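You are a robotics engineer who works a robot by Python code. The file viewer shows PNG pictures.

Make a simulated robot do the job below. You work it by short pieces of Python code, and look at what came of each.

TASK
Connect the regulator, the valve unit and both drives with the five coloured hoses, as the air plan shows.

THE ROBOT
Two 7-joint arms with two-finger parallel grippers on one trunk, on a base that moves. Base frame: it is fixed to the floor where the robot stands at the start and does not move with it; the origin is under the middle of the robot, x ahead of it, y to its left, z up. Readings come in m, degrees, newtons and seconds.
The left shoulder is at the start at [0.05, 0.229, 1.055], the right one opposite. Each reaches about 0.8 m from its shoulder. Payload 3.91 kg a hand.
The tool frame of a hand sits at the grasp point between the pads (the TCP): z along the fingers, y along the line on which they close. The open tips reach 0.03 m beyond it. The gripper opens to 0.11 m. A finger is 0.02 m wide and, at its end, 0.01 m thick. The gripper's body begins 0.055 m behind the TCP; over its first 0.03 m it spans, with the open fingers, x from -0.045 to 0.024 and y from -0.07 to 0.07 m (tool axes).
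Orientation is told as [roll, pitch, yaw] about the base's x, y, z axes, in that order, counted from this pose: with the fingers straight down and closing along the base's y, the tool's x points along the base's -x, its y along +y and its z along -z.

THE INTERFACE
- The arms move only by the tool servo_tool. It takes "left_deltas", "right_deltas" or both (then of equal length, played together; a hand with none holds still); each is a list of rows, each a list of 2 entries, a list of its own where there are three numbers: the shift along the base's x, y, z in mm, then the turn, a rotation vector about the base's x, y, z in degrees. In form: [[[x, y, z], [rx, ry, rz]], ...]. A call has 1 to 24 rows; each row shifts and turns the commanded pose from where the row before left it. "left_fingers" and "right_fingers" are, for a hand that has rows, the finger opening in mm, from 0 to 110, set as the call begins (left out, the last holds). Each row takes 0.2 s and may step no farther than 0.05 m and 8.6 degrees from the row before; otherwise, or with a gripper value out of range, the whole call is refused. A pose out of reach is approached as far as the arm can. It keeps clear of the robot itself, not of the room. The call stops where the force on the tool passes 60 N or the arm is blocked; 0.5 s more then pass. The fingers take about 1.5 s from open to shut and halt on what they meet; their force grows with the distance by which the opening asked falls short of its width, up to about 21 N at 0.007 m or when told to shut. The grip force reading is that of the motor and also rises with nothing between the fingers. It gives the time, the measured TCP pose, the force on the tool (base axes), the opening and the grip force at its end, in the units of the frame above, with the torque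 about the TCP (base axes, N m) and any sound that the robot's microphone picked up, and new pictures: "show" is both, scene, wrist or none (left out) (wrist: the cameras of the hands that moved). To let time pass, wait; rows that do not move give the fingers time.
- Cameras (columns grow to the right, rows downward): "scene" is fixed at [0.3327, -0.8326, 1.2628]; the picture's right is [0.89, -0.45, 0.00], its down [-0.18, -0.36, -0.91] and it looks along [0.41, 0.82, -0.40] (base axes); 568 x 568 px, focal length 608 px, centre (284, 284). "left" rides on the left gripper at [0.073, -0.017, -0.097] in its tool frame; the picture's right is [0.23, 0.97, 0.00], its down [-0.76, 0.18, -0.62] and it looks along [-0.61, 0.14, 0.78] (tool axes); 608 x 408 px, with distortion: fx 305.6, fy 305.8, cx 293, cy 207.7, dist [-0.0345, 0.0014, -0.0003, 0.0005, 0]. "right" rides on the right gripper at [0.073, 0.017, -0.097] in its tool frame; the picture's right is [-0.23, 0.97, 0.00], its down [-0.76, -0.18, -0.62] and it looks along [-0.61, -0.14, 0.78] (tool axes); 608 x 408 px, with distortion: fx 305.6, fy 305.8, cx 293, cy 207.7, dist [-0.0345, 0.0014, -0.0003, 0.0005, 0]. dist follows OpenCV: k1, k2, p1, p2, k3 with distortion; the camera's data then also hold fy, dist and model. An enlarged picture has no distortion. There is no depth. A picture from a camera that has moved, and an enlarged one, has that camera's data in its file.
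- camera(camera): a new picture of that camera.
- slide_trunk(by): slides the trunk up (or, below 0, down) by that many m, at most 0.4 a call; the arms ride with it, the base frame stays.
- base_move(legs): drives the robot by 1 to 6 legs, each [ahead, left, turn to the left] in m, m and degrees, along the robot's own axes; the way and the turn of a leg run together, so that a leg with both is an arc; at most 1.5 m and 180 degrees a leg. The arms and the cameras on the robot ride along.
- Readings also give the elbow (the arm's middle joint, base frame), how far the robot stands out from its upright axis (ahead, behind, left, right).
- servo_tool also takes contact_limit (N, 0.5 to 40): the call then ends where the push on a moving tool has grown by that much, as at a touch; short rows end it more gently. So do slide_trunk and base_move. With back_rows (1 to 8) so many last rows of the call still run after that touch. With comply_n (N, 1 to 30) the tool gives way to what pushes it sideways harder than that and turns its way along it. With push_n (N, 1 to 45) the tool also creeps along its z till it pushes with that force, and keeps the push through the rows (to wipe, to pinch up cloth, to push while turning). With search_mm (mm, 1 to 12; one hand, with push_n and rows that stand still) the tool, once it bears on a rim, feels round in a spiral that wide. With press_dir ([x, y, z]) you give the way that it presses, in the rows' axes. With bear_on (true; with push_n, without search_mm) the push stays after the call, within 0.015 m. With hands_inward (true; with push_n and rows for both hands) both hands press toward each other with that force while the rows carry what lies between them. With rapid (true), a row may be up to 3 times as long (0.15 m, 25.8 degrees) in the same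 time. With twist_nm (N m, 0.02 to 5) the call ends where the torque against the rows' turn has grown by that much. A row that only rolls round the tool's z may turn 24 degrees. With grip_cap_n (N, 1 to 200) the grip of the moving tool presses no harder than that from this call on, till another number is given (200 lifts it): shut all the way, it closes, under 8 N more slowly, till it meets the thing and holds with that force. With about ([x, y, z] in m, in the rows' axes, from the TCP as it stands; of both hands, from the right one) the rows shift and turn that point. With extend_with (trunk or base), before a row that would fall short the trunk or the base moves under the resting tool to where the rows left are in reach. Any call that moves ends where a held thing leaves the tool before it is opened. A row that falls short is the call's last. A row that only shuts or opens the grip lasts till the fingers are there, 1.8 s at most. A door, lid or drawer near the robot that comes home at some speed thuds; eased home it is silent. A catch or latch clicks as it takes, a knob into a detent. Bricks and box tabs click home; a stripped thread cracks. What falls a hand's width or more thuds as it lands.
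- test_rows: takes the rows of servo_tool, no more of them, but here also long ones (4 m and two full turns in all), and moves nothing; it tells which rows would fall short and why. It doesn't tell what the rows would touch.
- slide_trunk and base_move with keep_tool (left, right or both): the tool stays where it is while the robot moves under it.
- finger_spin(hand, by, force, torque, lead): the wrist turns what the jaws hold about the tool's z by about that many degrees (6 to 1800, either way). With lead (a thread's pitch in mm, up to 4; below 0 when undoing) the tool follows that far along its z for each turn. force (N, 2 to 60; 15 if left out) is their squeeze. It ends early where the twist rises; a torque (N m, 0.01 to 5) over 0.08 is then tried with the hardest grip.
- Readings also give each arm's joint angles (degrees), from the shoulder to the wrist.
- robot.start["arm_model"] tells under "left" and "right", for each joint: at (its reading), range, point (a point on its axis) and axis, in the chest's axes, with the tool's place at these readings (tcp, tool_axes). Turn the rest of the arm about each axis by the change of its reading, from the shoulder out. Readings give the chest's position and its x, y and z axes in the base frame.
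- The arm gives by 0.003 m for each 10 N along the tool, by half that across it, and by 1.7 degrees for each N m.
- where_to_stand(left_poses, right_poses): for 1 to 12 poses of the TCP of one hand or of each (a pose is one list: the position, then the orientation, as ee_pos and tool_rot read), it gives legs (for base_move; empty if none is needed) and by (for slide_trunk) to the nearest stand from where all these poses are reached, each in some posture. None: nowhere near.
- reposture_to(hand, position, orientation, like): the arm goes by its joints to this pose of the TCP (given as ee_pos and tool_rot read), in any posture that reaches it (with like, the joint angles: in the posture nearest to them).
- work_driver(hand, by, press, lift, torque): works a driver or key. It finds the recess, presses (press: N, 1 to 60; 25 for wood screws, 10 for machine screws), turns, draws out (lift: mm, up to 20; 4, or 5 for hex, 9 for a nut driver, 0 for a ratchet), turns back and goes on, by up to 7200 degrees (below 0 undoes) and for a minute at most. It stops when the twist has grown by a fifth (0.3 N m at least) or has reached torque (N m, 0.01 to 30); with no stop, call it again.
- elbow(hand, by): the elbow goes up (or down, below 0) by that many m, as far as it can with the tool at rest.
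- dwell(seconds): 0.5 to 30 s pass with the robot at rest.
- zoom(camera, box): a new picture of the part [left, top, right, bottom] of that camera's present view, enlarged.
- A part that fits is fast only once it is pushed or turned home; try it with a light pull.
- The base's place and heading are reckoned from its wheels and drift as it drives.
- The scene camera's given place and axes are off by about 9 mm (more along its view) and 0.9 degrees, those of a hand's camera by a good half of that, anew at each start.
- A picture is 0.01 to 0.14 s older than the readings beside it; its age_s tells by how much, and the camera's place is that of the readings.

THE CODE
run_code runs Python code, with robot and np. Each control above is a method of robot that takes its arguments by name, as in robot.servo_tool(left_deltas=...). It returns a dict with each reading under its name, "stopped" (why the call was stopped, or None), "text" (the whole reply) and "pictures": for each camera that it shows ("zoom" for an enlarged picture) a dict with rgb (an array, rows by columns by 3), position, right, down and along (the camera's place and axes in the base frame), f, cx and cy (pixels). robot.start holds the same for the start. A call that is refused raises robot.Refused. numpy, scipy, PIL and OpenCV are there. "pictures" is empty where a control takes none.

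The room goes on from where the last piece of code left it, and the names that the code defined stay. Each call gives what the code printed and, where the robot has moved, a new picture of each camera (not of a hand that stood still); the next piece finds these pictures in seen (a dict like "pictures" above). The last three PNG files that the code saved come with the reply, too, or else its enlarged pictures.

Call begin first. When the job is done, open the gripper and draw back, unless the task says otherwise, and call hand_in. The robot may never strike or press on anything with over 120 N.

Request:
begin()

```text
The code runs in /workdir/runs/start0.
time_s: 0.0
left_ee_pos: [0.5097, 0.2453, 1.1095]
left_tool_rot: [0.1, -0.1, 0.0]
left_contact_force: [0.0, 0.7, -0.4]
left_ft_torque: [-0.02, -0.01, -0.02]
left_gripper_width: 0.1099
left_grip_force: 0.1
left_joint angles: [115.2, 36.2, -84.9, 70.6, -76.4, 115.2, -141.7]
left_elbow: [0.2846, 0.3949, 1.1664]
right_ee_pos: [0.3215, -0.1429, 1.1689]
right_tool_rot: [0.0, 0.0, -0.1]
right_contact_force: [0.2, -0.2, -1.2]
right_ft_torque: [0.03, -0.01, 0.0]
right_gripper_width: 0.1099
right_grip_force: 0.0
right_joint angles: [128.5, 37.0, -77.5, 101.5, -49.0, 115.2, -102.4]
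right_elbow: [0.2503, -0.4005, 1.2203]
trunk travel left (down, up): [-0.275, 0.228]
robot x, y, heading: [-0.0034, 0.0014, 0.2]
stands out: [0.558, 0.295, 0.46, 0.465]
chest position: [-0.0001, -0.0004, 1.0541]
chest axes: [[1.0, 0.0, 0.0], [0.0, 1.0, 0.0], [0.0, 0.0, 1.0]]
at 0 s; pictures: scene, right, left
```

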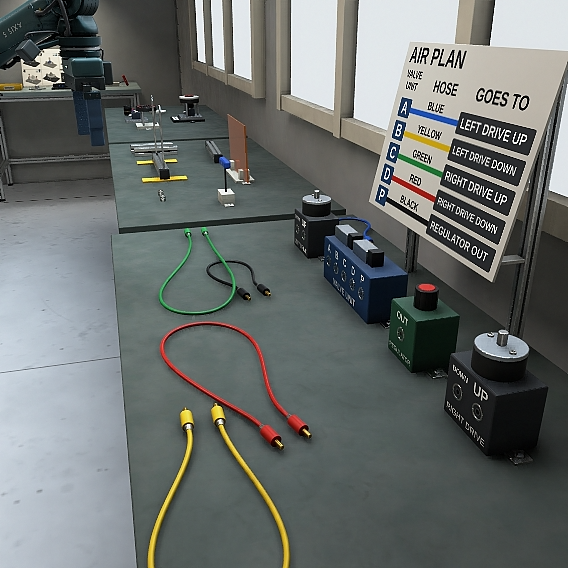

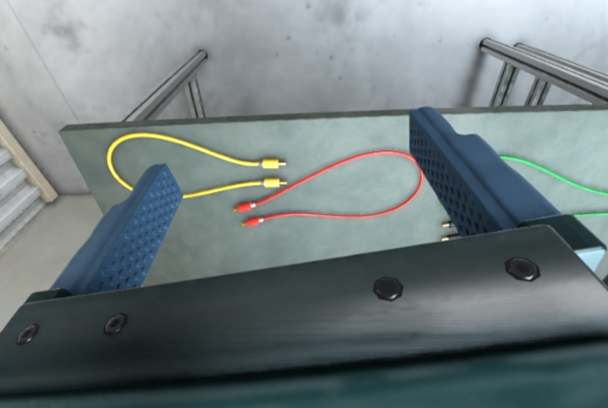

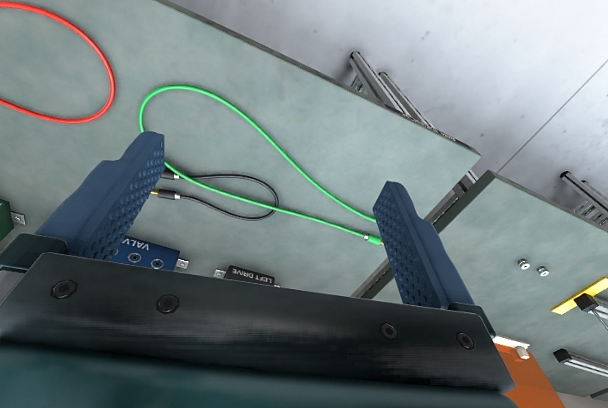

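```python
import numpy as np, cv2
from PIL import Image
print(robot.start.keys())
for k,v in robot.start['pictures'].items():
    print(k,{a:b for a,b in v.items() if a!='rgb'})
print(robot.start['arm_model'])
r=robot.zoom(camera='scene',box=[360,30,568,290]); Image.fromarray(r['pictures']['zoom']['rgb']).save('z1.png')
r=robot.zoom(camera='scene',box=[280,180,420,320]); Image.fromarray(r['pictures']['zoom']['rgb']).save('z2.png')
r=robot.zoom(camera='scene',box=[370,270,568,468]); Image.fromarray(r['pictures']['zoom']['rgb']).save('z3.png')
print({a:b for a,b in r['pictures']['zoom'].items() if a!='rgb'}, r['pictures']['zoom']['rgb'].shape)
```

```text
dict_keys(['stopped', 'text', 'time_s', 'left_ee_pos', 'left_tool_rot', 'left_contact_force', 'left_ft_torque', 'left_gripper_width', 'left_grip_force', 'left_joint angles', 'left_elbow', 'right_ee_pos', 'right_tool_rot', 'right_contact_force', 'right_ft_torque', 'right_gripper_width', 'right_grip_force', 'right_joint angles', 'right_elbow', 'trunk travel left (down, up)', 'robot x, y, heading', 'stands out', 'chest position', 'chest axes', 'pictures', 'arm_model'])
scene {'position': array([ 0.3327, -0.8326,  1.2628]), 'right': array([ 0.8921, -0.4519,  0.    ]), 'down': array([-0.1825, -0.3603, -0.9148]), 'along': array([ 0.4134,  0.8161, -0.4039]), 'f': 608.4, 'cx': 284.0, 'cy': 284.0, 'age_s': 0.028}
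right {'position': array([ 0.2499, -0.1262,  1.2655]), 'right': array([ 0.227 ,  0.9739, -0.0021]), 'down': array([ 0.7622, -0.1763,  0.6229]), 'along': array([ 0.6062, -0.1431, -0.7824]), 'f': 305.6, 'cx': 293.0, 'cy': 207.7, 'fy': 305.8, 'dist': array([-0.0345,  0.0014, -0.0003,  0.0005,  0.    ]), 'model': 'radial', 'age_s': 0.037}
left {'position': array([0.4362, 0.2281, 1.207 ]), 'right': array([-2.306e-01,  9.731e-01,  3.000e-04]), 'down': array([0.7594, 0.1798, 0.6252]), 'along': array([ 0.6084,  0.1444, -0.7804]), 'f': 305.6, 'cx': 293.0, 'cy': 207.7, 'fy': 305.8, 'dist': array([-0.0345,  0.0014, -0.0003,  0.0005,  0.    ]), 'model': 'radial', 'age_s': 0.017}
{'left': {'at': [115.2, 36.24, -84.95, 70.56, -76.4, 115.16, -141.68], 'range': [[-66.0, 170.0], [-23.0, 147.0], [-147.0, 147.0], [2.0, 144.0], [-164.0, 164.0], [-115.0, 115.0], [-172.0, 172.0]], 'point': [[0.05, 0.1646, 0.0], [0.05, 0.229, 0.0], [0.1179, 0.284, 0.0319], [0.2861, 0.3962, 0.1131], [0.3648, 0.3589, 0.1582], [0.5096, 0.2444, 0.2451], [0.5097, 0.2445, 0.1901]], 'axis': [[0.0, -1.0, 0.0], [-0.4258, 0.0, 0.9048], [-0.7298, -0.5912, -0.3434], [0.4712, -0.071, -0.8791], [-0.71, 0.5609, -0.4259], [0.6194, 0.785, 0.0012], [-0.0013, -0.0005, 1.0]], 'slides': [False, False, False, False, False, False, False], 'tcp': [0.5099, 0.2445, 0.0551], 'tool_axes': [[-1.0, -0.0007, -0.0013], [-0.0007, 1.0, 0.0005], [0.0013, 0.0005, -1.0]]}, 'right': {'at': [128.53, 36.97, -77.52, 101.47, -48.98, 115.16, -102.37], 'range': [[-66.0, 170.0], [-23.0, 147.0], [-147.0, 147.0], [2.0, 144.0], [-164.0, 164.0], [-115.0, 115.0], [-172.0, 172.0]], 'point': [[0.05, -0.1646, 0.0], [0.05, -0.229, 0.0], [0.1081, -0.2849, 0.0463], [0.2502, -0.3998, 0.165], [0.2824, -0.3237, 0.2177], [0.322, -0.1433, 0.3044], [0.322, -0.1433, 0.2494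]], 'axis': [[0.0, -1.0, 0.0], [0.623, 0.0, -0.7822], [0.6249, -0.6015, 0.4977], [-0.7099, -0.1726, 0.6828], [0.194, 0.8841, 0.4252], [-0.9768, 0.2144, 0.0], [0.0, 0.0, -1.0]], 'slides': [False, False, False, False, False, False, False], 'tcp': [0.322, -0.1433, 0.1144], 'tool_axes': [[-1.0, 0.0001, 0.0], [0.0001, 1.0, 0.0], [0.0, 0.0, -1.0]]}}
{'position': array([ 0.3327, -0.8326,  1.2628]), 'right': array([ 0.8921, -0.4519,  0.    ]), 'down': array([-0.1825, -0.3603, -0.9148]), 'along': array([ 0.4134,  0.8161, -0.4039]), 'f': 1745.4, 'cx': -246.7, 'cy': 40.2, 'age_s': 0.028} (568, 568, 3)
at 0 s; pictures: z1.png, z2.png, z3.png
```

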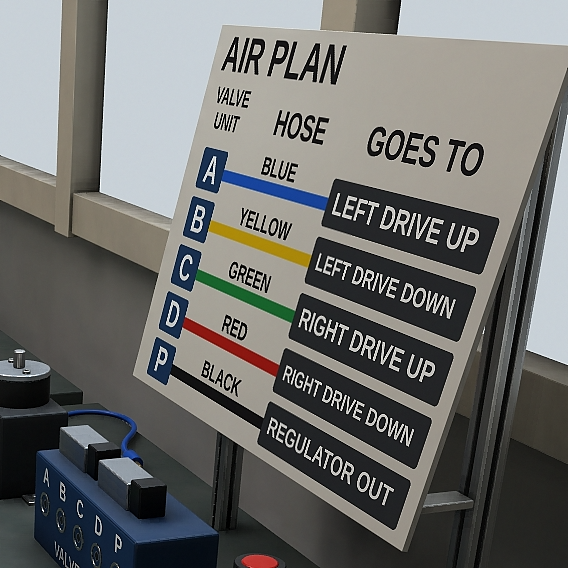

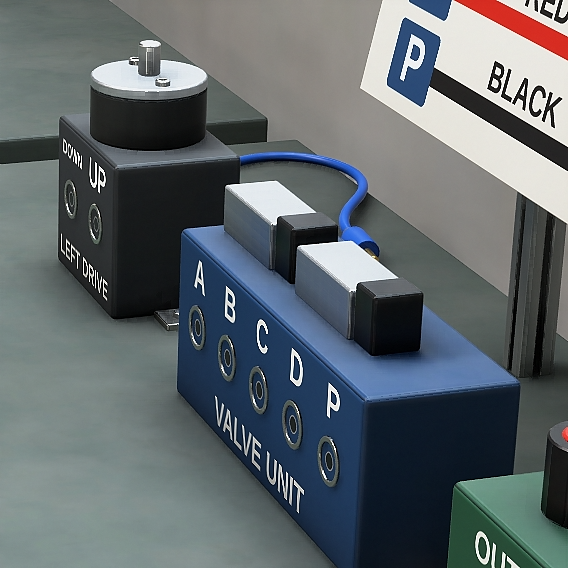

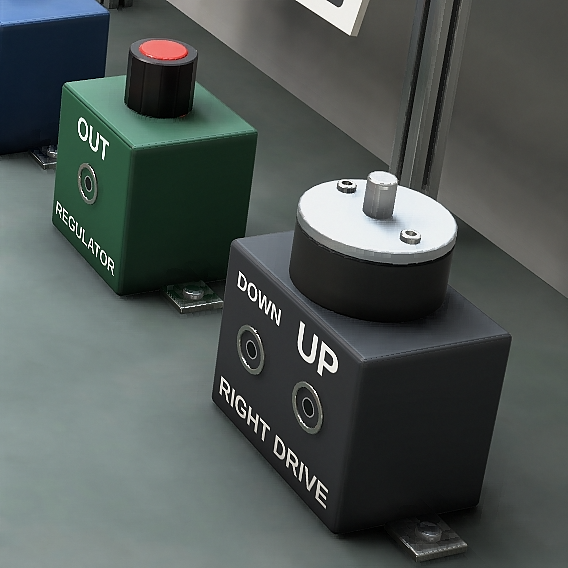

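```python
r=robot.zoom(camera='scene',box=[170,360,320,510]); Image.fromarray(r['pictures']['zoom']['rgb']).save('z1.png')
r=robot.zoom(camera='scene',box=[150,200,290,340]); Image.fromarray(r['pictures']['zoom']['rgb']).save('z2.png')
r=robot.zoom(camera='scene',box=[245,400,325,480]); Image.fromarray(r['pictures']['zoom']['rgb']).save('z3.png')
```

```text
at 0 s; pictures: z1.png, z2.png, z3.png
```

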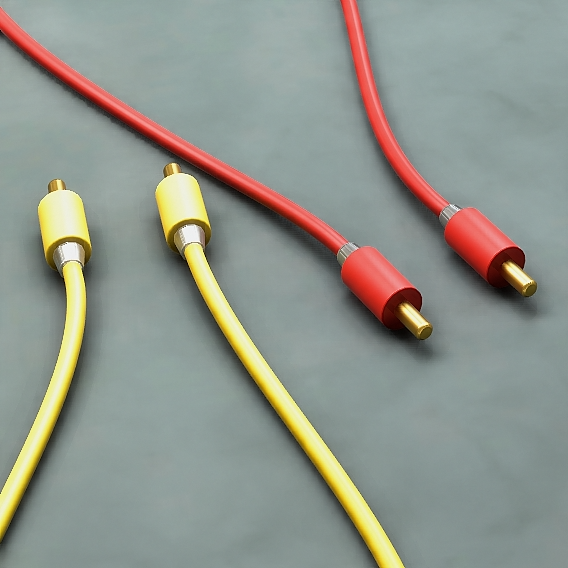

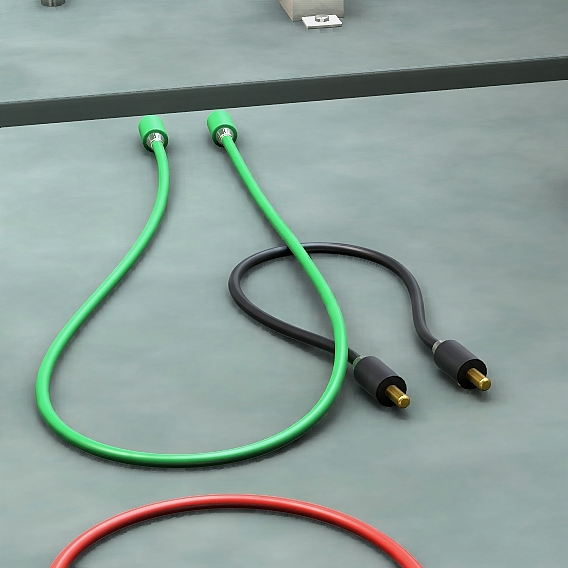

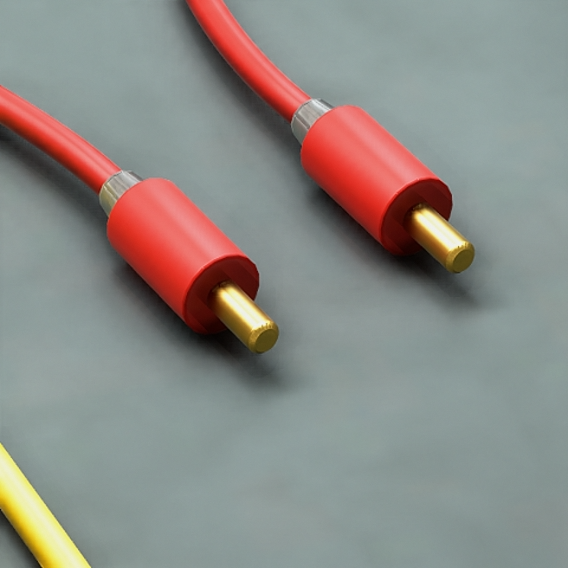

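```python
from scipy.spatial.transform import Rotation as Rot
np.set_printoptions(precision=4,suppress=True,linewidth=160)
R0=np.diag([-1.,1,-1])
def rpy2R(r): return Rot.from_euler('xyz',r,degrees=True).as_matrix()@R0
def R2rpy(R): return Rot.from_matrix(R@R0).as_euler('xyz',degrees=True)
def ray(p,u,v):
    fy=p.get('fy',p['f'])
    if 'dist' in p and p['dist'] is not None:
        K=np.array([[p['f'],0,p['cx']],[0,fy,p['cy']],[0,0,1]])
        x,y=cv2.undistortPoints(np.array([[[u,v]]],float),K,np.array(p['dist'],float))[0,0]
    else: x,y=(u-p['cx'])/p['f'],(v-p['cy'])/fy
    d=np.array(p['right'])*x+np.array(p['down'])*y+np.array(p['along'])
    return np.array(p['position'],float),d/np.linalg.norm(d)
def proj(p,X):
    X=np.atleast_2d(X)-p['position']
    c=np.stack([X@p['right'],X@p['down'],X@p['along']],1)
    x,y=c[:,0]/c[:,2],c[:,1]/c[:,2]
    if 'dist' in p and p['dist'] is not None:
        k1,k2,p1,p2,k3=p['dist']; r2=x*x+y*y; s=1+k1*r2+k2*r2*r2+k3*r2**3
        x,y=x*s+2*p1*x*y+p2*(r2+2*x*x), y*s+p1*(r2+2*y*y)+2*p2*x*y
    return np.stack([x*p['f']+p['cx'],y*p.get('fy',p['f'])+p['cy']],1).squeeze()
def tri(rays):
    A=np.zeros((3,3));b=np.zeros(3)
    for o,d in rays:
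        M=np.eye(3)-np.outer(d,d);A+=M;b+=M@o
    X=np.linalg.solve(A,b)
    return X,[round(float(np.linalg.norm(np.cross(X-o,d))),4) for o,d in rays]
def onplane(p,u,v,val,ax=2):
    o,d=ray(p,u,v); return o+d*(val-o[ax])/d[ax]
S=robot.start['pictures']
for n,a,b in [('y1',(186,418),(271,164)),('y2',(218,414),(271,183)),('r1',(270,435),(243,207)),('r2',(297,425),(252,222))]:
    print(n,tri([ray(S['scene'],*a),ray(S['right'],*b)]))
for n,a,b in [('k1',(243,293),(167,175)),('k2',(263,289),(167,194)),('g2',(204,230),(374,240))]:
    print(n,tri([ray(S['scene'],*a),ray(S['left'],*b)]))
print(robot.start['text'])
```

```text
y1 (array([ 0.5039, -0.225 ,  0.8078]), [0.0012, 0.0012])
y2 (array([ 0.5419, -0.2356,  0.808 ]), [0.0014, 0.0014])
r1 (array([ 0.5819, -0.3026,  0.8085]), [0.0009, 0.0009])
r2 (array([ 0.6215, -0.2978,  0.8074]), [0.0003, 0.0003])
k1 (array([0.7247, 0.097 , 0.8047]), [0.0056, 0.0056])
k2 (array([0.7634, 0.0961, 0.8047]), [0.0047, 0.0047])
g2 (array([0.7827, 0.4639, 0.805 ]), [0.0051, 0.0051])
time_s: 0.0
left_ee_pos: [0.5097, 0.2453, 1.1095]
left_tool_rot: [0.1, -0.1, 0.0]
left_contact_force: [0.0, 0.7, -0.4]
left_ft_torque: [-0.02, -0.01, -0.02]
left_gripper_width: 0.1099
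left_grip_force: 0.1
left_joint angles: [115.2, 36.2, -84.9, 70.6, -76.4, 115.2, -141.7]
left_elbow: [0.2846, 0.3949, 1.1664]
right_ee_pos: [0.3215, -0.1429, 1.1689]
right_tool_rot: [0.0, 0.0, -0.1]
right_contact_force: [0.2, -0.2, -1.2]
right_ft_torque: [0.03, -0.01, 0.0]
right_gripper_width: 0.1099
right_grip_force: 0.0
right_joint angles: [128.5, 37.0, -77.5, 101.5, -49.0, 115.2, -102.4]
right_elbow: [0.2503, -0.4005, 1.2203]
trunk travel left (down, up): [-0.275, 0.228]
robot x, y, heading: [-0.0034, 0.0014, 0.2]
stands out: [0.558, 0.295, 0.46, 0.465]
chest position: [-0.0001, -0.0004, 1.0541]
chest axes: [[1.0, 0.0, 0.0], [0.0, 1.0, 0.0], [0.0, 0.0, 1.0]]
at 0 s; pictures: none, as the robot has not moved
```

```python
sc=S['scene']
for n,uv in [('edge far',(112,236)),('edge near',(135,567)),('far end',(294,220))]:
    print(n,onplane(sc,*uv,0.80))
def z2s(box,u,v,N=568): 
    return box[0]+u*(box[2]-box[0])/N, box[1]+v*(box[3]-box[1])/N
b2=[280,180,420,320]; b3=[370,270,568,468]
for n,b,uv in [('LD fl',b2,(58,257)),('LD fr',b2,(112,319)),('VU fl',b2,(178,390)),('Reg fl',b3,(52,222)),('Reg fr',b3,(119,296)),('RD fl',b3,(212,400)),('RD fr',b3,(335,536)),('RD br',b3,(480,510)),('post',b2,(530,375))]:
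    print(n,onplane(sc,*z2s(b,*uv),0.80))
print('VU fr',onplane(sc,366,324,0.8))
def ortho(p,x0,x1,y0,y1,z,res=0.001):
    xs=np.arange(x1,x0,-res); ys=np.arange(y1,y0,-res)
    X,Y=np.meshgrid(xs,ys,indexing='ij')
    P=np.stack([X.ravel(),Y.ravel(),np.full(X.size,z)],1)
    uv=proj(p,P).astype(np.float32)
    uv[((P-p['position'])@p['along'])<=0]=-1
    return cv2.remap(p['rgb'],uv[:,0].reshape(X.shape),uv[:,1].reshape(X.shape),cv2.INTER_LINEAR)
im=ortho(sc,0.3,1.3,-0.6,0.7,0.803)
for x in np.arange(0.3,1.31,0.1):
    v=int((1.3-x)*1000); cv2.line(im,(0,v),(1300,v),(255,255,255),1); cv2.putText(im,'%.1f'%x,(2,v-3),0,0.5,(255,255,0),1)
for y in np.arange(-0.6,0.71,0.1):
    u=int((0.7-y)*1000); cv2.line(im,(u,0),(u,1000),(255,255,255),1); cv2.putText(im,'%.1f'%y,(u+2,12),0,0.5,(255,255,0),1)
Image.fromarray(im).save('o.png')
```

```text
edge far [0.5777 0.5239 0.8   ]
edge near [ 0.3941 -0.409   0.8   ]
far end [1.0055 0.4408 0.8   ]
LD fl [0.9277 0.2915 0.8   ]
LD fr [0.9092 0.1969 0.8   ]
VU fl [0.8925 0.1013 0.8   ]
Reg fl [ 0.8399 -0.1825  0.8   ]
Reg fr [ 0.8261 -0.2575  0.8   ]
RD fl [ 0.8093 -0.3459  0.8   ]
RD fr [ 0.7921 -0.44    0.8   ]
RD br [ 0.8564 -0.4547  0.8   ]
post [1.0542 0.0402 0.8   ]
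VU fr [ 0.8529 -0.1031  0.8   ]
at 0 s; pictures: o.png
```

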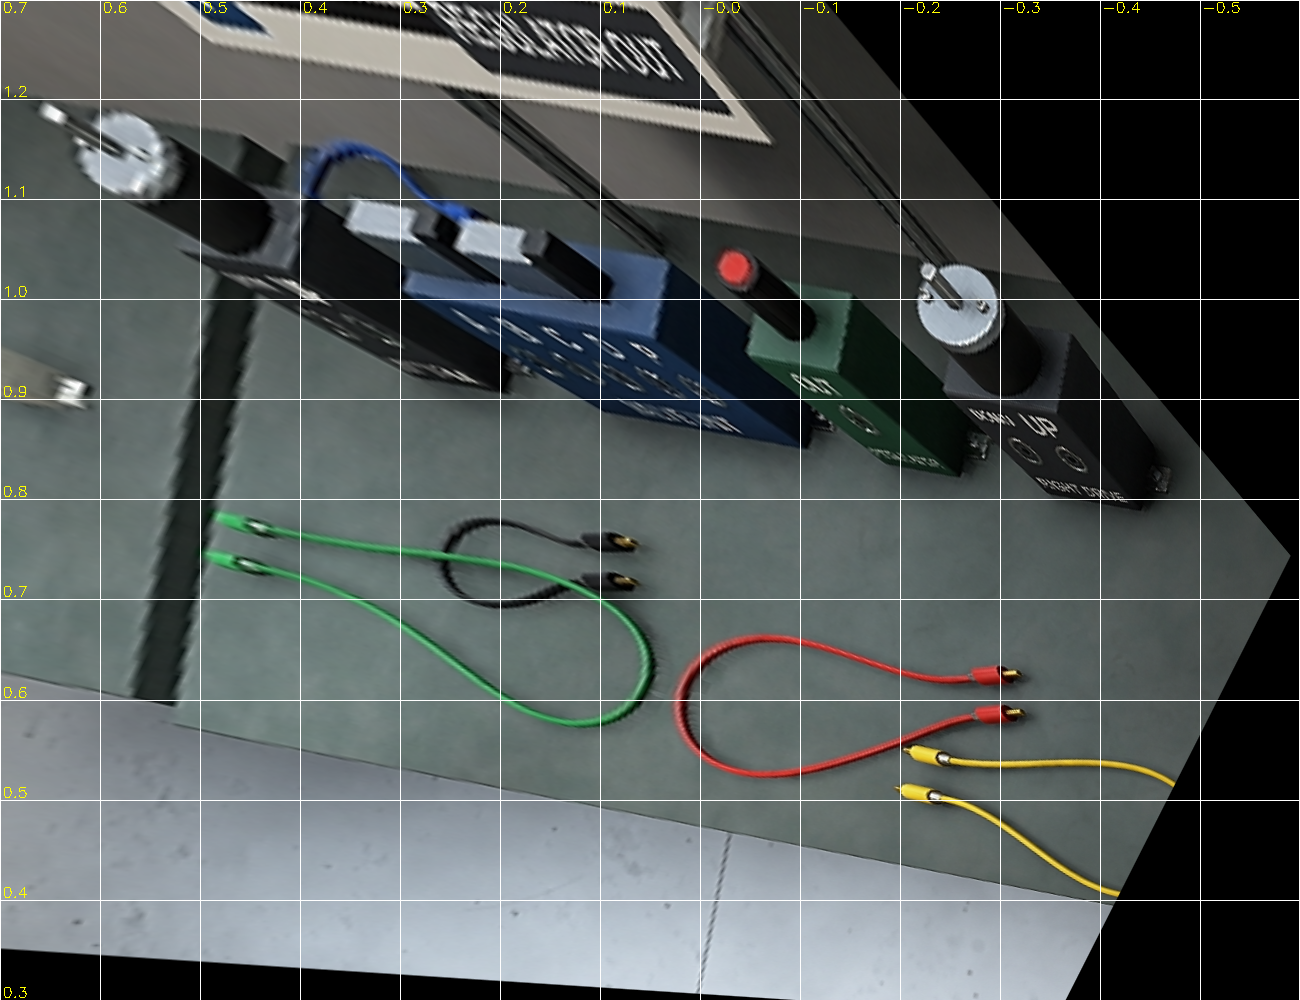

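```python
AM=robot.start['arm_model']
ST={k:v for k,v in robot.start.items()}
def upd(r):
    for k,v in r.items():
        if k not in('pictures',): ST[k]=v
    return r
def pose(h): return np.array(ST[h+'_ee_pos'],float), rpy2R(ST[h+'_tool_rot'])
def brief(h):
    print(h,'pos',np.array(ST[h+'_ee_pos']),'rot',ST[h+'_tool_rot'],'F',ST[h+'_contact_force'],'T',ST[h+'_ft_torque'],'w',ST[h+'_gripper_width'],'g',ST[h+'_grip_force'],'q',ST[h+'_joint angles'],'stop',ST['stopped'])
def fk(h,q,full=False):
    m=AM[h]; R=np.eye(3); t=np.zeros(3); pts=[]; axs=[]
    for i in range(7):
        p=R@np.array(m['point'][i])+t; a=R@np.array(m['axis'][i]); a/=np.linalg.norm(a)
        pts.append(p); axs.append(a)
        Q=Rot.from_rotvec(a*np.radians(q[i]-m['at'][i])).as_matrix()
        R=Q@R; t=Q@(t-p)+p
    P=R@np.array(m['tcp'])+t; T=R@np.array(m['tool_axes']).T
    return (P,T,np.array(pts),np.array(axs)) if full else (P,T)
r=upd(robot.base_move(legs=[[0,0,-11],[0.10,0,0]]))
print(r['text'])
```

```text
time_s: 2.1
left_ee_pos: [0.6443, 0.1236, 1.1107]
left_tool_rot: [0.0, 0.0, -11.0]
left_contact_force: [-0.3, 0.5, 0.1]
left_ft_torque: [0.03, 0.02, 0.01]
left_gripper_width: 0.1099
left_grip_force: 0.0
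left_joint angles: [115.2, 36.2, -84.9, 70.6, -76.4, 115.2, -141.7]
left_elbow: [0.4549, 0.3174, 1.1695]
right_ee_pos: [0.3852, -0.2207, 1.1693]
right_tool_rot: [0.0, 0.0, -11.0]
right_contact_force: [0.8, 0.2, 0.7]
right_ft_torque: [0.01, 0.02, -0.01]
right_gripper_width: 0.1099
right_grip_force: 0.2
right_joint angles: [128.5, 37.0, -77.5, 101.5, -49.0, 115.2, -102.4]
right_elbow: [0.2677, -0.4612, 1.2217]
trunk travel left (down, up): [-0.275, 0.228]
robot x, y, heading: [0.0953, -0.0182, -11.1]
stands out: [0.558, 0.295, 0.46, 0.465]
chest position: [0.0963, -0.0196, 1.0551]
chest axes: [[0.9816, -0.1909, -0.0004], [0.1909, 0.9816, 0.0], [0.0004, -0.0001, 1.0]]
at 2 s; pictures: scene, right, left
```

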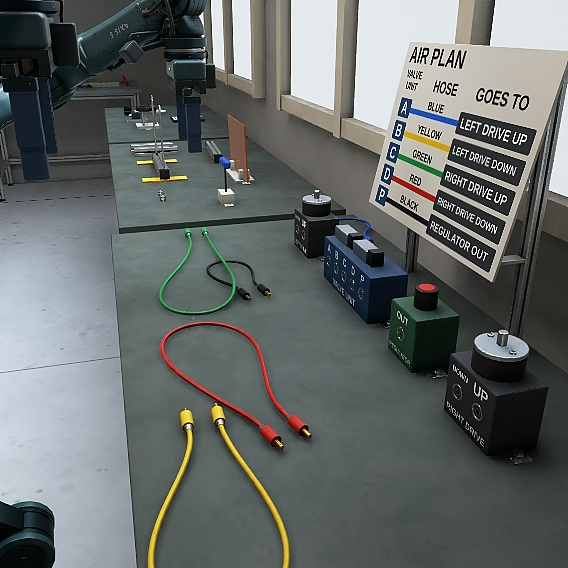

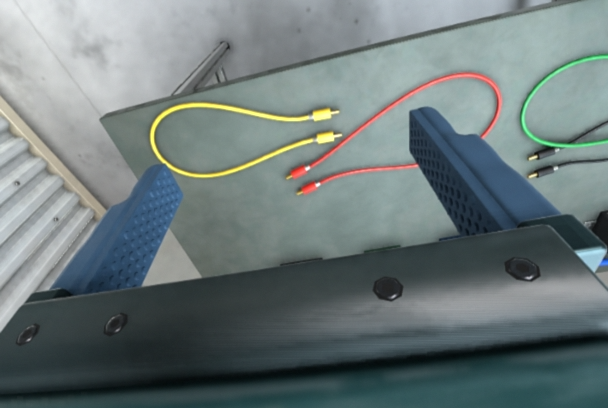

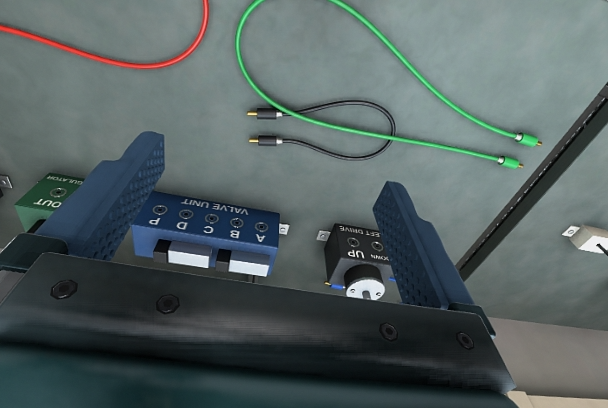

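```python
TH=-11.0
RB=Rot.from_euler('z',TH,degrees=True).as_matrix()
def W(u,v=None,z=None):
    p=np.array(u,float) if v is None else np.array([u,v,z],float); return RB@p
def Bn(p): return RB.T@np.array(p,float)
def ori(yaw,tilt,roll=0):
    # yaw in bench frame (direction the pin points), tilt: fingers lean toward that direction
    return RB@Rot.from_euler('z',yaw,degrees=True).as_matrix()@Rot.from_euler('y',-tilt,degrees=True).as_matrix()@Rot.from_euler('x',roll,degrees=True).as_matrix()@R0
def rows_to(p0,Ra,p1,Rb,step=0.03,rstep=7.0,nmin=1):
    d=np.array(p1)-p0; rv=Rot.from_matrix(Rb@Ra.T).as_rotvec(degrees=True)
    n=max(nmin,int(np.ceil(np.linalg.norm(d)/step)),int(np.ceil(np.linalg.norm(rv)/rstep)))
    return [[list(map(float,d/n*1000)),list(map(float,rv/n))] for _ in range(n)]
def go(h,p,R=None,f=None,step=0.03,rstep=7.0,show=None,quiet=False,**kw):
    p0,Ra=pose(h)
    if R is None: R=Ra
    rows=rows_to(p0,Ra,p,R,step,rstep)
    while rows:
        ch,rows=rows[:24],rows[24:]
        a={h+'_deltas':ch}
        if f is not None: a[h+'_fingers']=f
        if show and not rows: a['show']=show
        r=upd(robot.servo_tool(**a,**kw))
        if r['stopped']: print('STOPPED',r['stopped']); break
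    if not quiet:
        p1,R1=pose(h)
        print('go',h,'bench',Bn(p1),'err mm',((p1-p)*1000).round(1),'rot err',np.round(np.degrees(Rot.from_matrix(R1@R.T).magnitude()),1),'F',ST[h+'_contact_force'],'w',ST[h+'_gripper_width'],'q',ST[h+'_joint angles'])
    return r
def test(h,p,R):
    p0,Ra=pose(h)
    rows=rows_to(p0,Ra,p,R,0.05,10)
    if len(rows)>24: rows=rows_to(p0,Ra,p,R,10,1000,24)
    return robot.test_rows(**{h+'_deltas':rows})['text']
def cam(h): return robot.camera(camera=h)['pictures'][h]
def zoom(h,box,name=None):
    p=robot.zoom(camera=h,box=[int(round(x)) for x in box])['pictures']['zoom']
    if name: Image.fromarray(p['rgb']).save(name)
    return p
print(Bn(pose('left')[0]),Bn(pose('right')[0]))
print(test('left',W(0.80,0.42,1.10),ori(0,30)))
```

```text
[0.6089 0.2443 1.1107] [ 0.4202 -0.1431  1.1693]
left hand would fall short: row 5, 6 (row 5: joint 7 at its end (1 is at the shoulder); short by 0.039 m and 4.0 degrees; the last pose is in reach with the trunk moved by 0.05 m; with extend_with the robot looks for a place from which the rows are in reach)
at 2 s; pictures: scene
```

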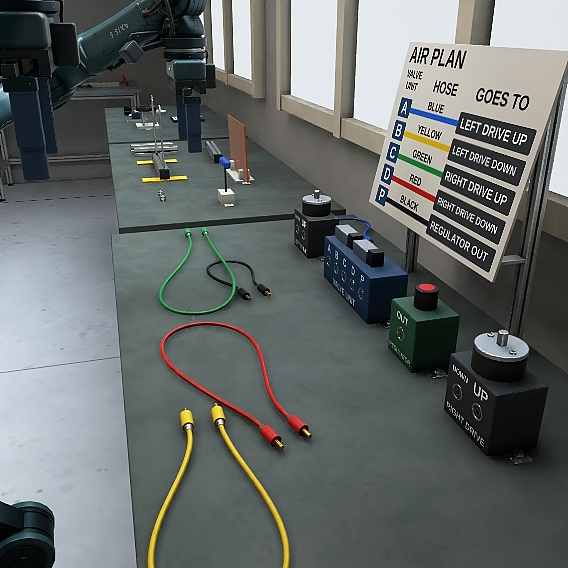

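```python
from scipy.optimize import least_squares
def chest(): return np.array(ST['chest position'],float), np.array(ST['chest axes'],float).T
def ik(h,p,R,q0,ch=None,w=0.002,margin=2):
    c,C=ch if ch is not None else chest()
    pc=C.T@(np.array(p)-c); Rc=C.T@R
    rg=np.array(AM[h]['range']); lo=rg[:,0]+margin; hi=rg[:,1]-margin
    q0=np.clip(q0,lo+.1,hi-.1)
    def f(q):
        P,T=fk(h,q)
        return np.r_[(P-pc)*100,Rot.from_matrix(T@Rc.T).as_rotvec()*20,(q-q0)*w]
    s=least_squares(f,q0,bounds=(lo,hi),x_scale=50)
    e=f(s.x); return s.x,np.linalg.norm(e[:3])*10,np.degrees(np.linalg.norm(e[3:6])/20)
for h in('left','right'):
    c,C=chest(); P,T=fk(h,ST[h+'_joint angles']); print(c+C@P,pose(h)[0])
ql=[80,30,-70,80,100,-90,20]; qr=[80,30,-70,80,100,-90,20]
for h,q0 in(('left',ql),('right',qr)):
    s=1 if h=='left' else -1
    for nm,p,R in [('hover',W(0.6,0.25*s,1.05),ori(0,20)),('ins',W(0.84,0.2*s,0.866),ori(0,20)),('ins2',W(0.84,0.0,0.866),ori(0,20)),('p+90',W(0.6,0.2*s,0.83),ori(90,20)),('p-90',W(0.6,0.2*s,0.83),ori(-90,20))]:
        q,e,er=ik(h,p,R,np.array(q0,float)); print(h,nm,q.round(0),round(e,1),round(er,1),'elbow',Bn(c+C@fk(h,q,True)[2][3]).round(2))
```

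```text
[0.6432 0.1227 1.1102] [0.6443 0.1236 1.1107]
[ 0.385  -0.222   1.1692] [ 0.3852 -0.2207  1.1693]
left hover [  97.   49.  -67.  100.   84. -104.   48.] 0.0 0.0 elbow [0.36 0.45 1.09]
left ins [ 89.   1. -86.   8.  83. -67.   7.] 9.1 2.3 elbow [0.46 0.21 1.05]
left ins2 [ 88. -16. -88.   8.  78. -62.  26.] 32.2 7.7 elbow [0.44 0.12 1.05]
left p+90 [  74.   31.  -76.   89.   65. -112.  143.] 0.0 0.0 elbow [0.42 0.37 0.99]
left p-90 [ 71.  48. -71.  91.  93. -82. -50.] 0.0 0.0 elbow [0.36 0.45 0.99]
right hover [  97.   49.  -67.  100.   84. -104.   48.] 0.0 0.0 elbow [ 0.36 -0.45  1.09]
right ins [ 89.   1. -86.   8.  83. -67.   7.] 9.2 2.3 elbow [ 0.46 -0.22  1.05]
right ins2 [ 88. -16. -88.   8.  78. -62.  26.] 32.7 7.8 elbow [ 0.44 -0.12  1.05]
right p+90 [ 71.  48. -71.  91.  93. -82. -50.] 0.0 0.0 elbow [ 0.36 -0.45  0.99]
right p-90 [  74.   31.  -76.   89.   65. -112.  143.] 0.0 0.0 elbow [ 0.42 -0.37  0.99]
at 2 s; pictures: none, as the robot has not moved
```

```python
p=W(0.58,0.28,1.10); R=ori(0,30)
q,e,er=ik('left',p,R,np.array(ql,float)); print(q,e,er)
r=upd(robot.reposture_to(hand='left',position=p.tolist(),orientation=R2rpy(R).tolist(),like=q.tolist()))
brief('left')
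print(test('left',W(0.80,0.42,1.12),ori(0,30)))
```

```text
[  99.4299   56.0998  -61.1383  105.8219   81.9902 -104.0285   45.8699] 0.004553206017110005 0.001663140167659975
left pos [0.6236 0.1644 1.1009] rot [0.0, -29.7, -11.1] F [0.3, 0.5, 0.1] T [0.0, 0.04, 0.03] w 0.1099 g 0.1 q [112.6, 58.3, -77.7, 105.4, 87.9, -96.8, 46.5] stop None
left hand would fall short: row 6 (row 6: the arm is stretched; short by 0.021 m and 0.0 degrees; the last pose is in reach with the trunk moved by 0.1 m; with extend_with the robot looks for a place from which the rows are in reach)
at 7 s; pictures: scene, left
```

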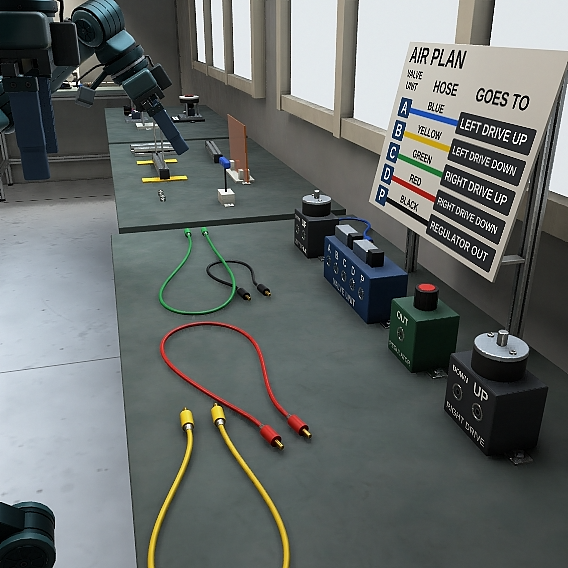

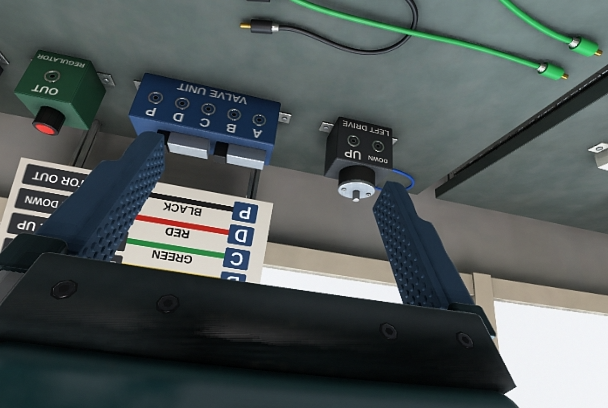

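```python
L0=seen['left']
p=W(0.52,-0.25,1.12); R=ori(0,30)
q,e,er=ik('right',p,R,np.array(ql,float)); print(q,e,er)
r=upd(robot.reposture_to(hand='right',position=p.tolist(),orientation=R2rpy(R).tolist(),like=q.tolist()))
brief('right')
r=upd(robot.slide_trunk(by=0.10)); brief('left'); print(ST['stands out'],ST['chest position'])
go('left',W(0.80,0.45,1.16),ori(0,20))
```

```text
[ 104.0676   55.5907  -58.266   115.1919   89.5632 -110.4578   57.0236] 0.005984050599988823 0.001865649256444162
right pos [ 0.463  -0.3459  1.1201] rot [0.0, -29.9, -11.0] F [0.0, 0.0, -0.7] T [0.0, 0.04, -0.02] w 0.1099 g 0.0 q [123.5, 59.5, -82.8, 115.4, 96.1, -98.6, 56.5] stop None
left pos [0.6234 0.1645 1.1989] rot [0.0, -29.7, -11.2] F [-0.2, -0.4, 0.1] T [0.0, 0.04, -0.01] w 0.1099 g 0.0 q [112.5, 58.5, -78.0, 105.6, 87.9, -96.5, 46.5] stop None
[0.506, 0.295, 0.55, 0.55] [0.0968, -0.0185, 1.1531]
go left bench [0.7669 0.425  1.1662] err mm [-37.3 -18.2   6.2] rot err 1.8 F [1.0, 1.4, -0.4] w 0.1099 q [108.0, 24.6, -82.0, 12.3, 82.8, -87.9, -12.3]
at 17 s; pictures: scene, right, left
```

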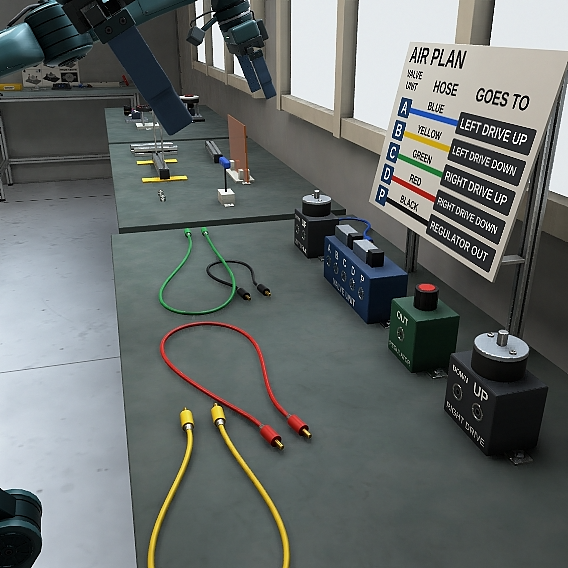

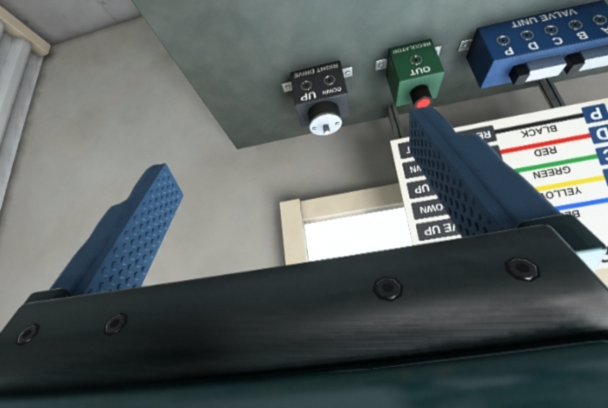

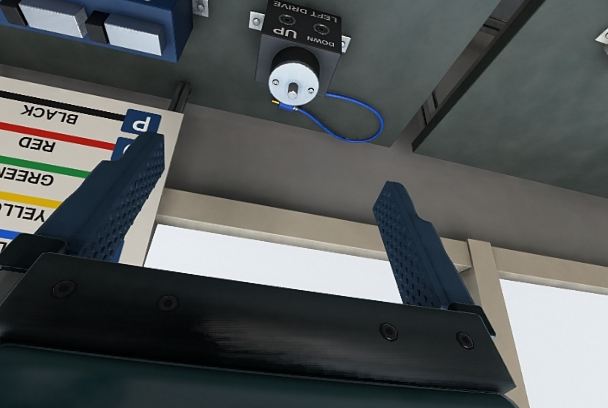

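```python
L1=seen['left']; R1=seen['right']
z=zoom('left',[240,0,400,160],'z1.png')
print('blue plug',Bn(onplane(L1,286,107,0.808)),'tip',Bn(onplane(L1,273,101,0.808)),'loop',Bn(onplane(L1,382,122,0.803)),Bn(onplane(L1,355,141,0.803)),Bn(onplane(L1,328,94,0.803)))
print('bench corner',Bn(onplane(L1,391,146,0.80)),'back edge',Bn(onplane(L1,195,102,0.80)))
for n,a,b in [('board BL',(369,200),(184,113))]:
    X,e=tri([ray(sc,*a),ray(L1,*b)]); print(n,Bn(X),e)
X,e=tri([ray(sc,493,281),ray(R1,391,140)]); print('board BR',Bn(X),e)
X,e=tri([ray(sc,411,42),ray(sc,411,42)+()]) if 0 else (0,0)
for n,b,a,c in [('A',b2,(196,328),(259,120)),('B',b2,(227,358),(234,114)),('C',b2,(258,390),(208,109)),('D',b2,(292,425),(182,103)),('P',b2,(328,461),(156,98)),('LD',b2,(70,198),(378,146)),('LU',b2,(95,223),(354,141)),('OUT',b3,(88,183),(52,77))]:
    X,e=tri([ray(sc,*z2s(b,*a)),ray(L0,*c)]); print(n,Bn(X),e)
for n,b,a,c in [('RD',b3,(250,350),(330,80)),('RU',b3,(307,407),(307,86)),('OUT',b3,(88,183),(416,60)),('P',b2,(328,461),(504,41))]:
    X,e=tri([ray(sc,*z2s(b,*a)),ray(R1,*c)]); print(n,Bn(X),e)
```

```text
blue plug [1.0398 0.4426 0.808 ] tip [1.0332 0.4182 0.808 ] loop [1.0278 0.6192 0.803 ] [1.0892 0.5919 0.803 ] [0.9965 0.5059 0.803 ]
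bench corner [1.0839 0.6667 0.8   ] back edge [1.0824 0.2799 0.8   ]
board BL [0.963  0.3074 0.9377] [0.0054, 0.0054]
board BR [ 0.9634 -0.105   0.933 ] [0.0011, 0.0011]
A [0.8629 0.2534 0.8439] [0.0072, 0.0072]
B [0.8633 0.2141 0.8435] [0.0064, 0.0064]
C [0.8631 0.1743 0.8444] [0.0067, 0.0067]
D [0.8632 0.1349 0.8441] [0.0063, 0.0063]
P [0.8638 0.0962 0.8445] [0.0065, 0.0065]
LD [0.8621 0.4524 0.8433] [0.0073, 0.0073]
LU [0.8632 0.4107 0.8432] [0.0074, 0.0074]
OUT [ 0.8638 -0.0531  0.8463] [0.0062, 0.0062]
RD [ 0.8621 -0.2058  0.8392] [0.0004, 0.0004]
RU [ 0.8619 -0.2501  0.8406] [0.0002, 0.0002]
OUT [ 0.8633 -0.0469  0.8372] [0.0003, 0.0003]
P [0.8666 0.1098 0.8331] [0.001, 0.001]
at 17 s; pictures: z1.png
```

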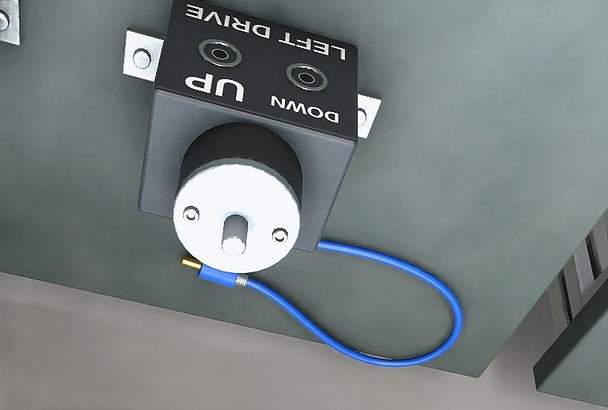

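```python
o,d=ray(sc,42,535); ob,db=Bn(o),Bn(d)
for v in(-0.15,-0.1,0,0.1): print(ob+db*(v-ob[1])/db[1])
go('left',W(0.62,0.32,1.18),ori(0,25))
for yaw in(110,130,150):
  for t in (0,15):
    print(yaw,t,test('right',W(0.50,-0.38,1.05),ori(yaw,t)))
```

```text
[ 0.3557 -0.15    0.6933]
[ 0.3449 -0.1     0.6462]
[0.3234 0.     0.5519]
[0.3019 0.1    0.4576]
go left bench [0.6216 0.3198 1.1812] err mm [ 1.5 -0.5  1.2] rot err 0.5 F [-0.1, -1.9, 0.1] w 0.1099 q [108.4, 56.6, -78.3, 92.9, 86.5, -96.8, 36.0]
110 0 every row is in reach
110 15 every row is in reach
130 0 every row is in reach
130 15 every row is in reach
150 0 every row is in reach
150 15 every row is in reach
at 19 s; pictures: scene, left
```

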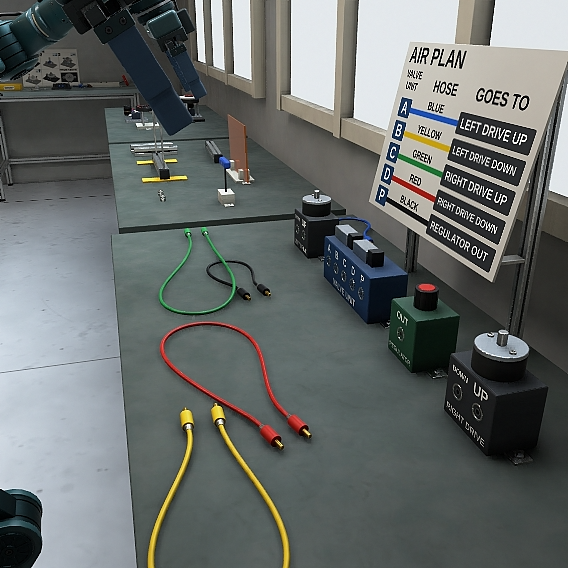

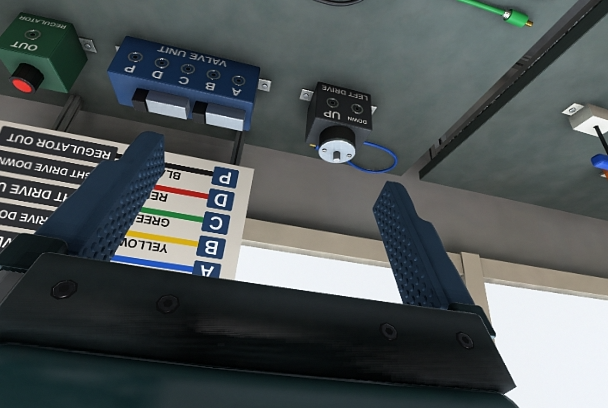

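```python
go('right',W(0.50,-0.42,1.08),ori(120,15))
p=cam('right'); Image.fromarray(p['rgb'][::-1,::-1]).resize((1216,816)).save('z1.png'); R2=p
```

```text
go right bench [ 0.4991 -0.4198  1.0799] err mm [-0.9  0.4 -0.1] rot err 0.3 F [0.1, 0.2, 0.3] w 0.1099 q [101.8, 75.6, -84.6, 91.1, 109.1, -109.8, -98.9]
at 23 s; pictures: scene, right, z1.png
```

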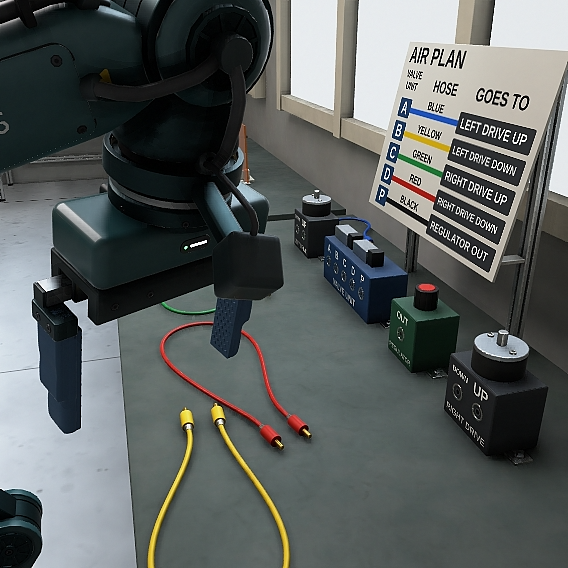

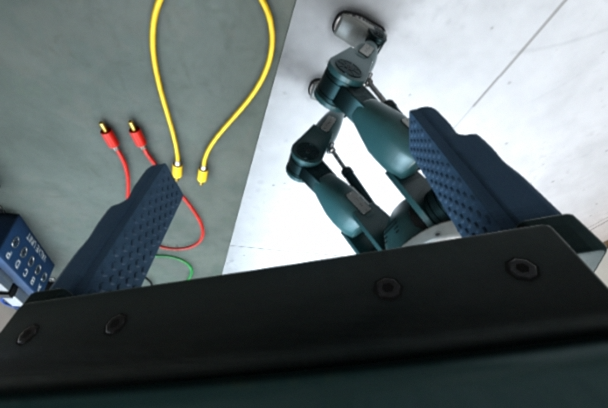

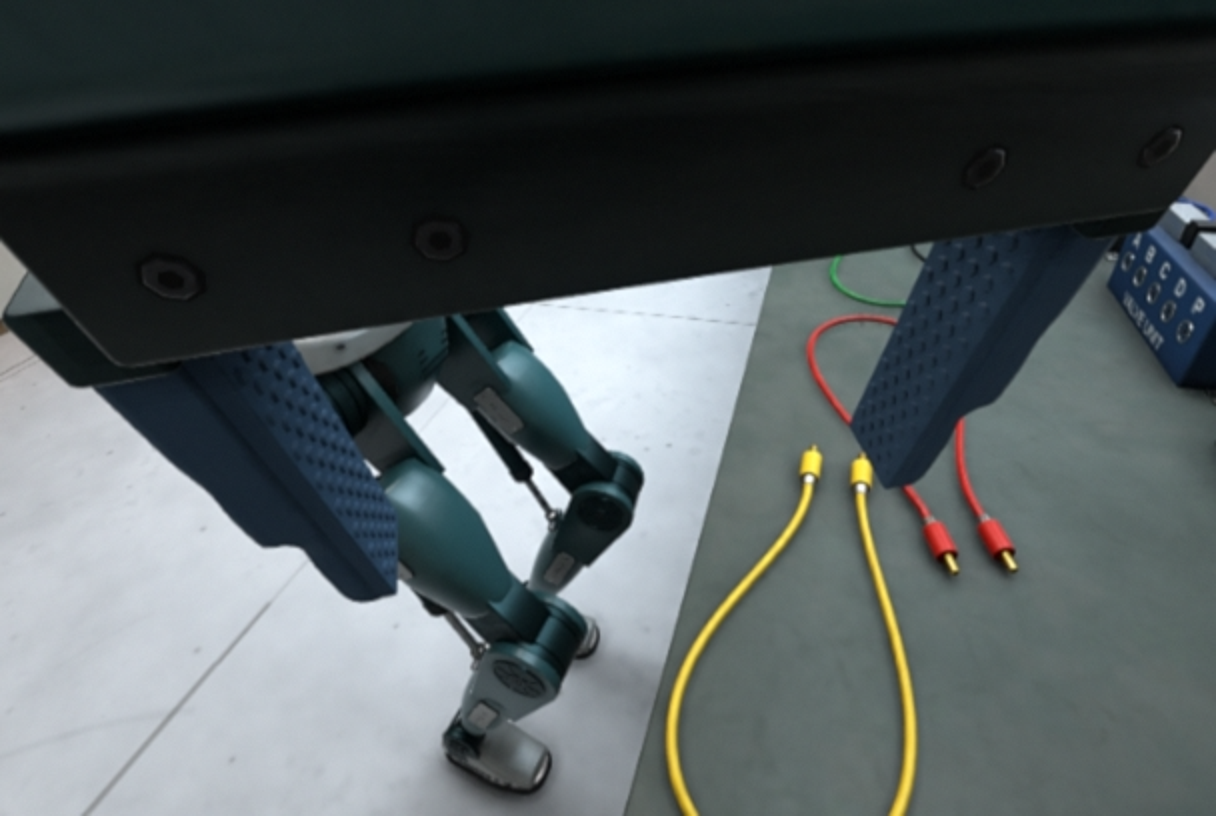

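```python
print(test('right',W(0.42,-0.42,1.0),ori(105,35)))
go('right',W(0.42,-0.42,1.0),ori(105,35))
p=cam('right'); R3=p
im=p['rgb'].copy()
im=cv2.resize(im,(1216,816))
for v,col in((-0.12,(255,255,0)),):
  for u in np.arange(0.1,0.51,0.05):
    pts=proj(p,np.array([W(u,v,z) for z in np.linspace(0.4,1.1,15)]))*2
    cv2.polylines(im,[pts.astype(np.int32)],False,col,1)
  for z in np.arange(0.4,1.11,0.1):
    pts=proj(p,np.array([W(u,v,z) for u in np.linspace(0.1,0.5,15)]))*2
    cv2.polylines(im,[pts.astype(np.int32)],False,(255,0,0) if abs(z-0.8)<.01 else col,1)
Image.fromarray(im[::-1,::-1]).save('z1.png')
```

```text
every row is in reach
go right bench [ 0.4202 -0.4217  0.999 ] err mm [-0.1 -1.7 -1. ] rot err 0.3 F [-0.3, 0.7, 0.2] w 0.1099 q [89.9, 94.0, -89.9, 100.2, 125.0, -95.0, -97.0]
at 24 s; pictures: scene, right, z1.png
```

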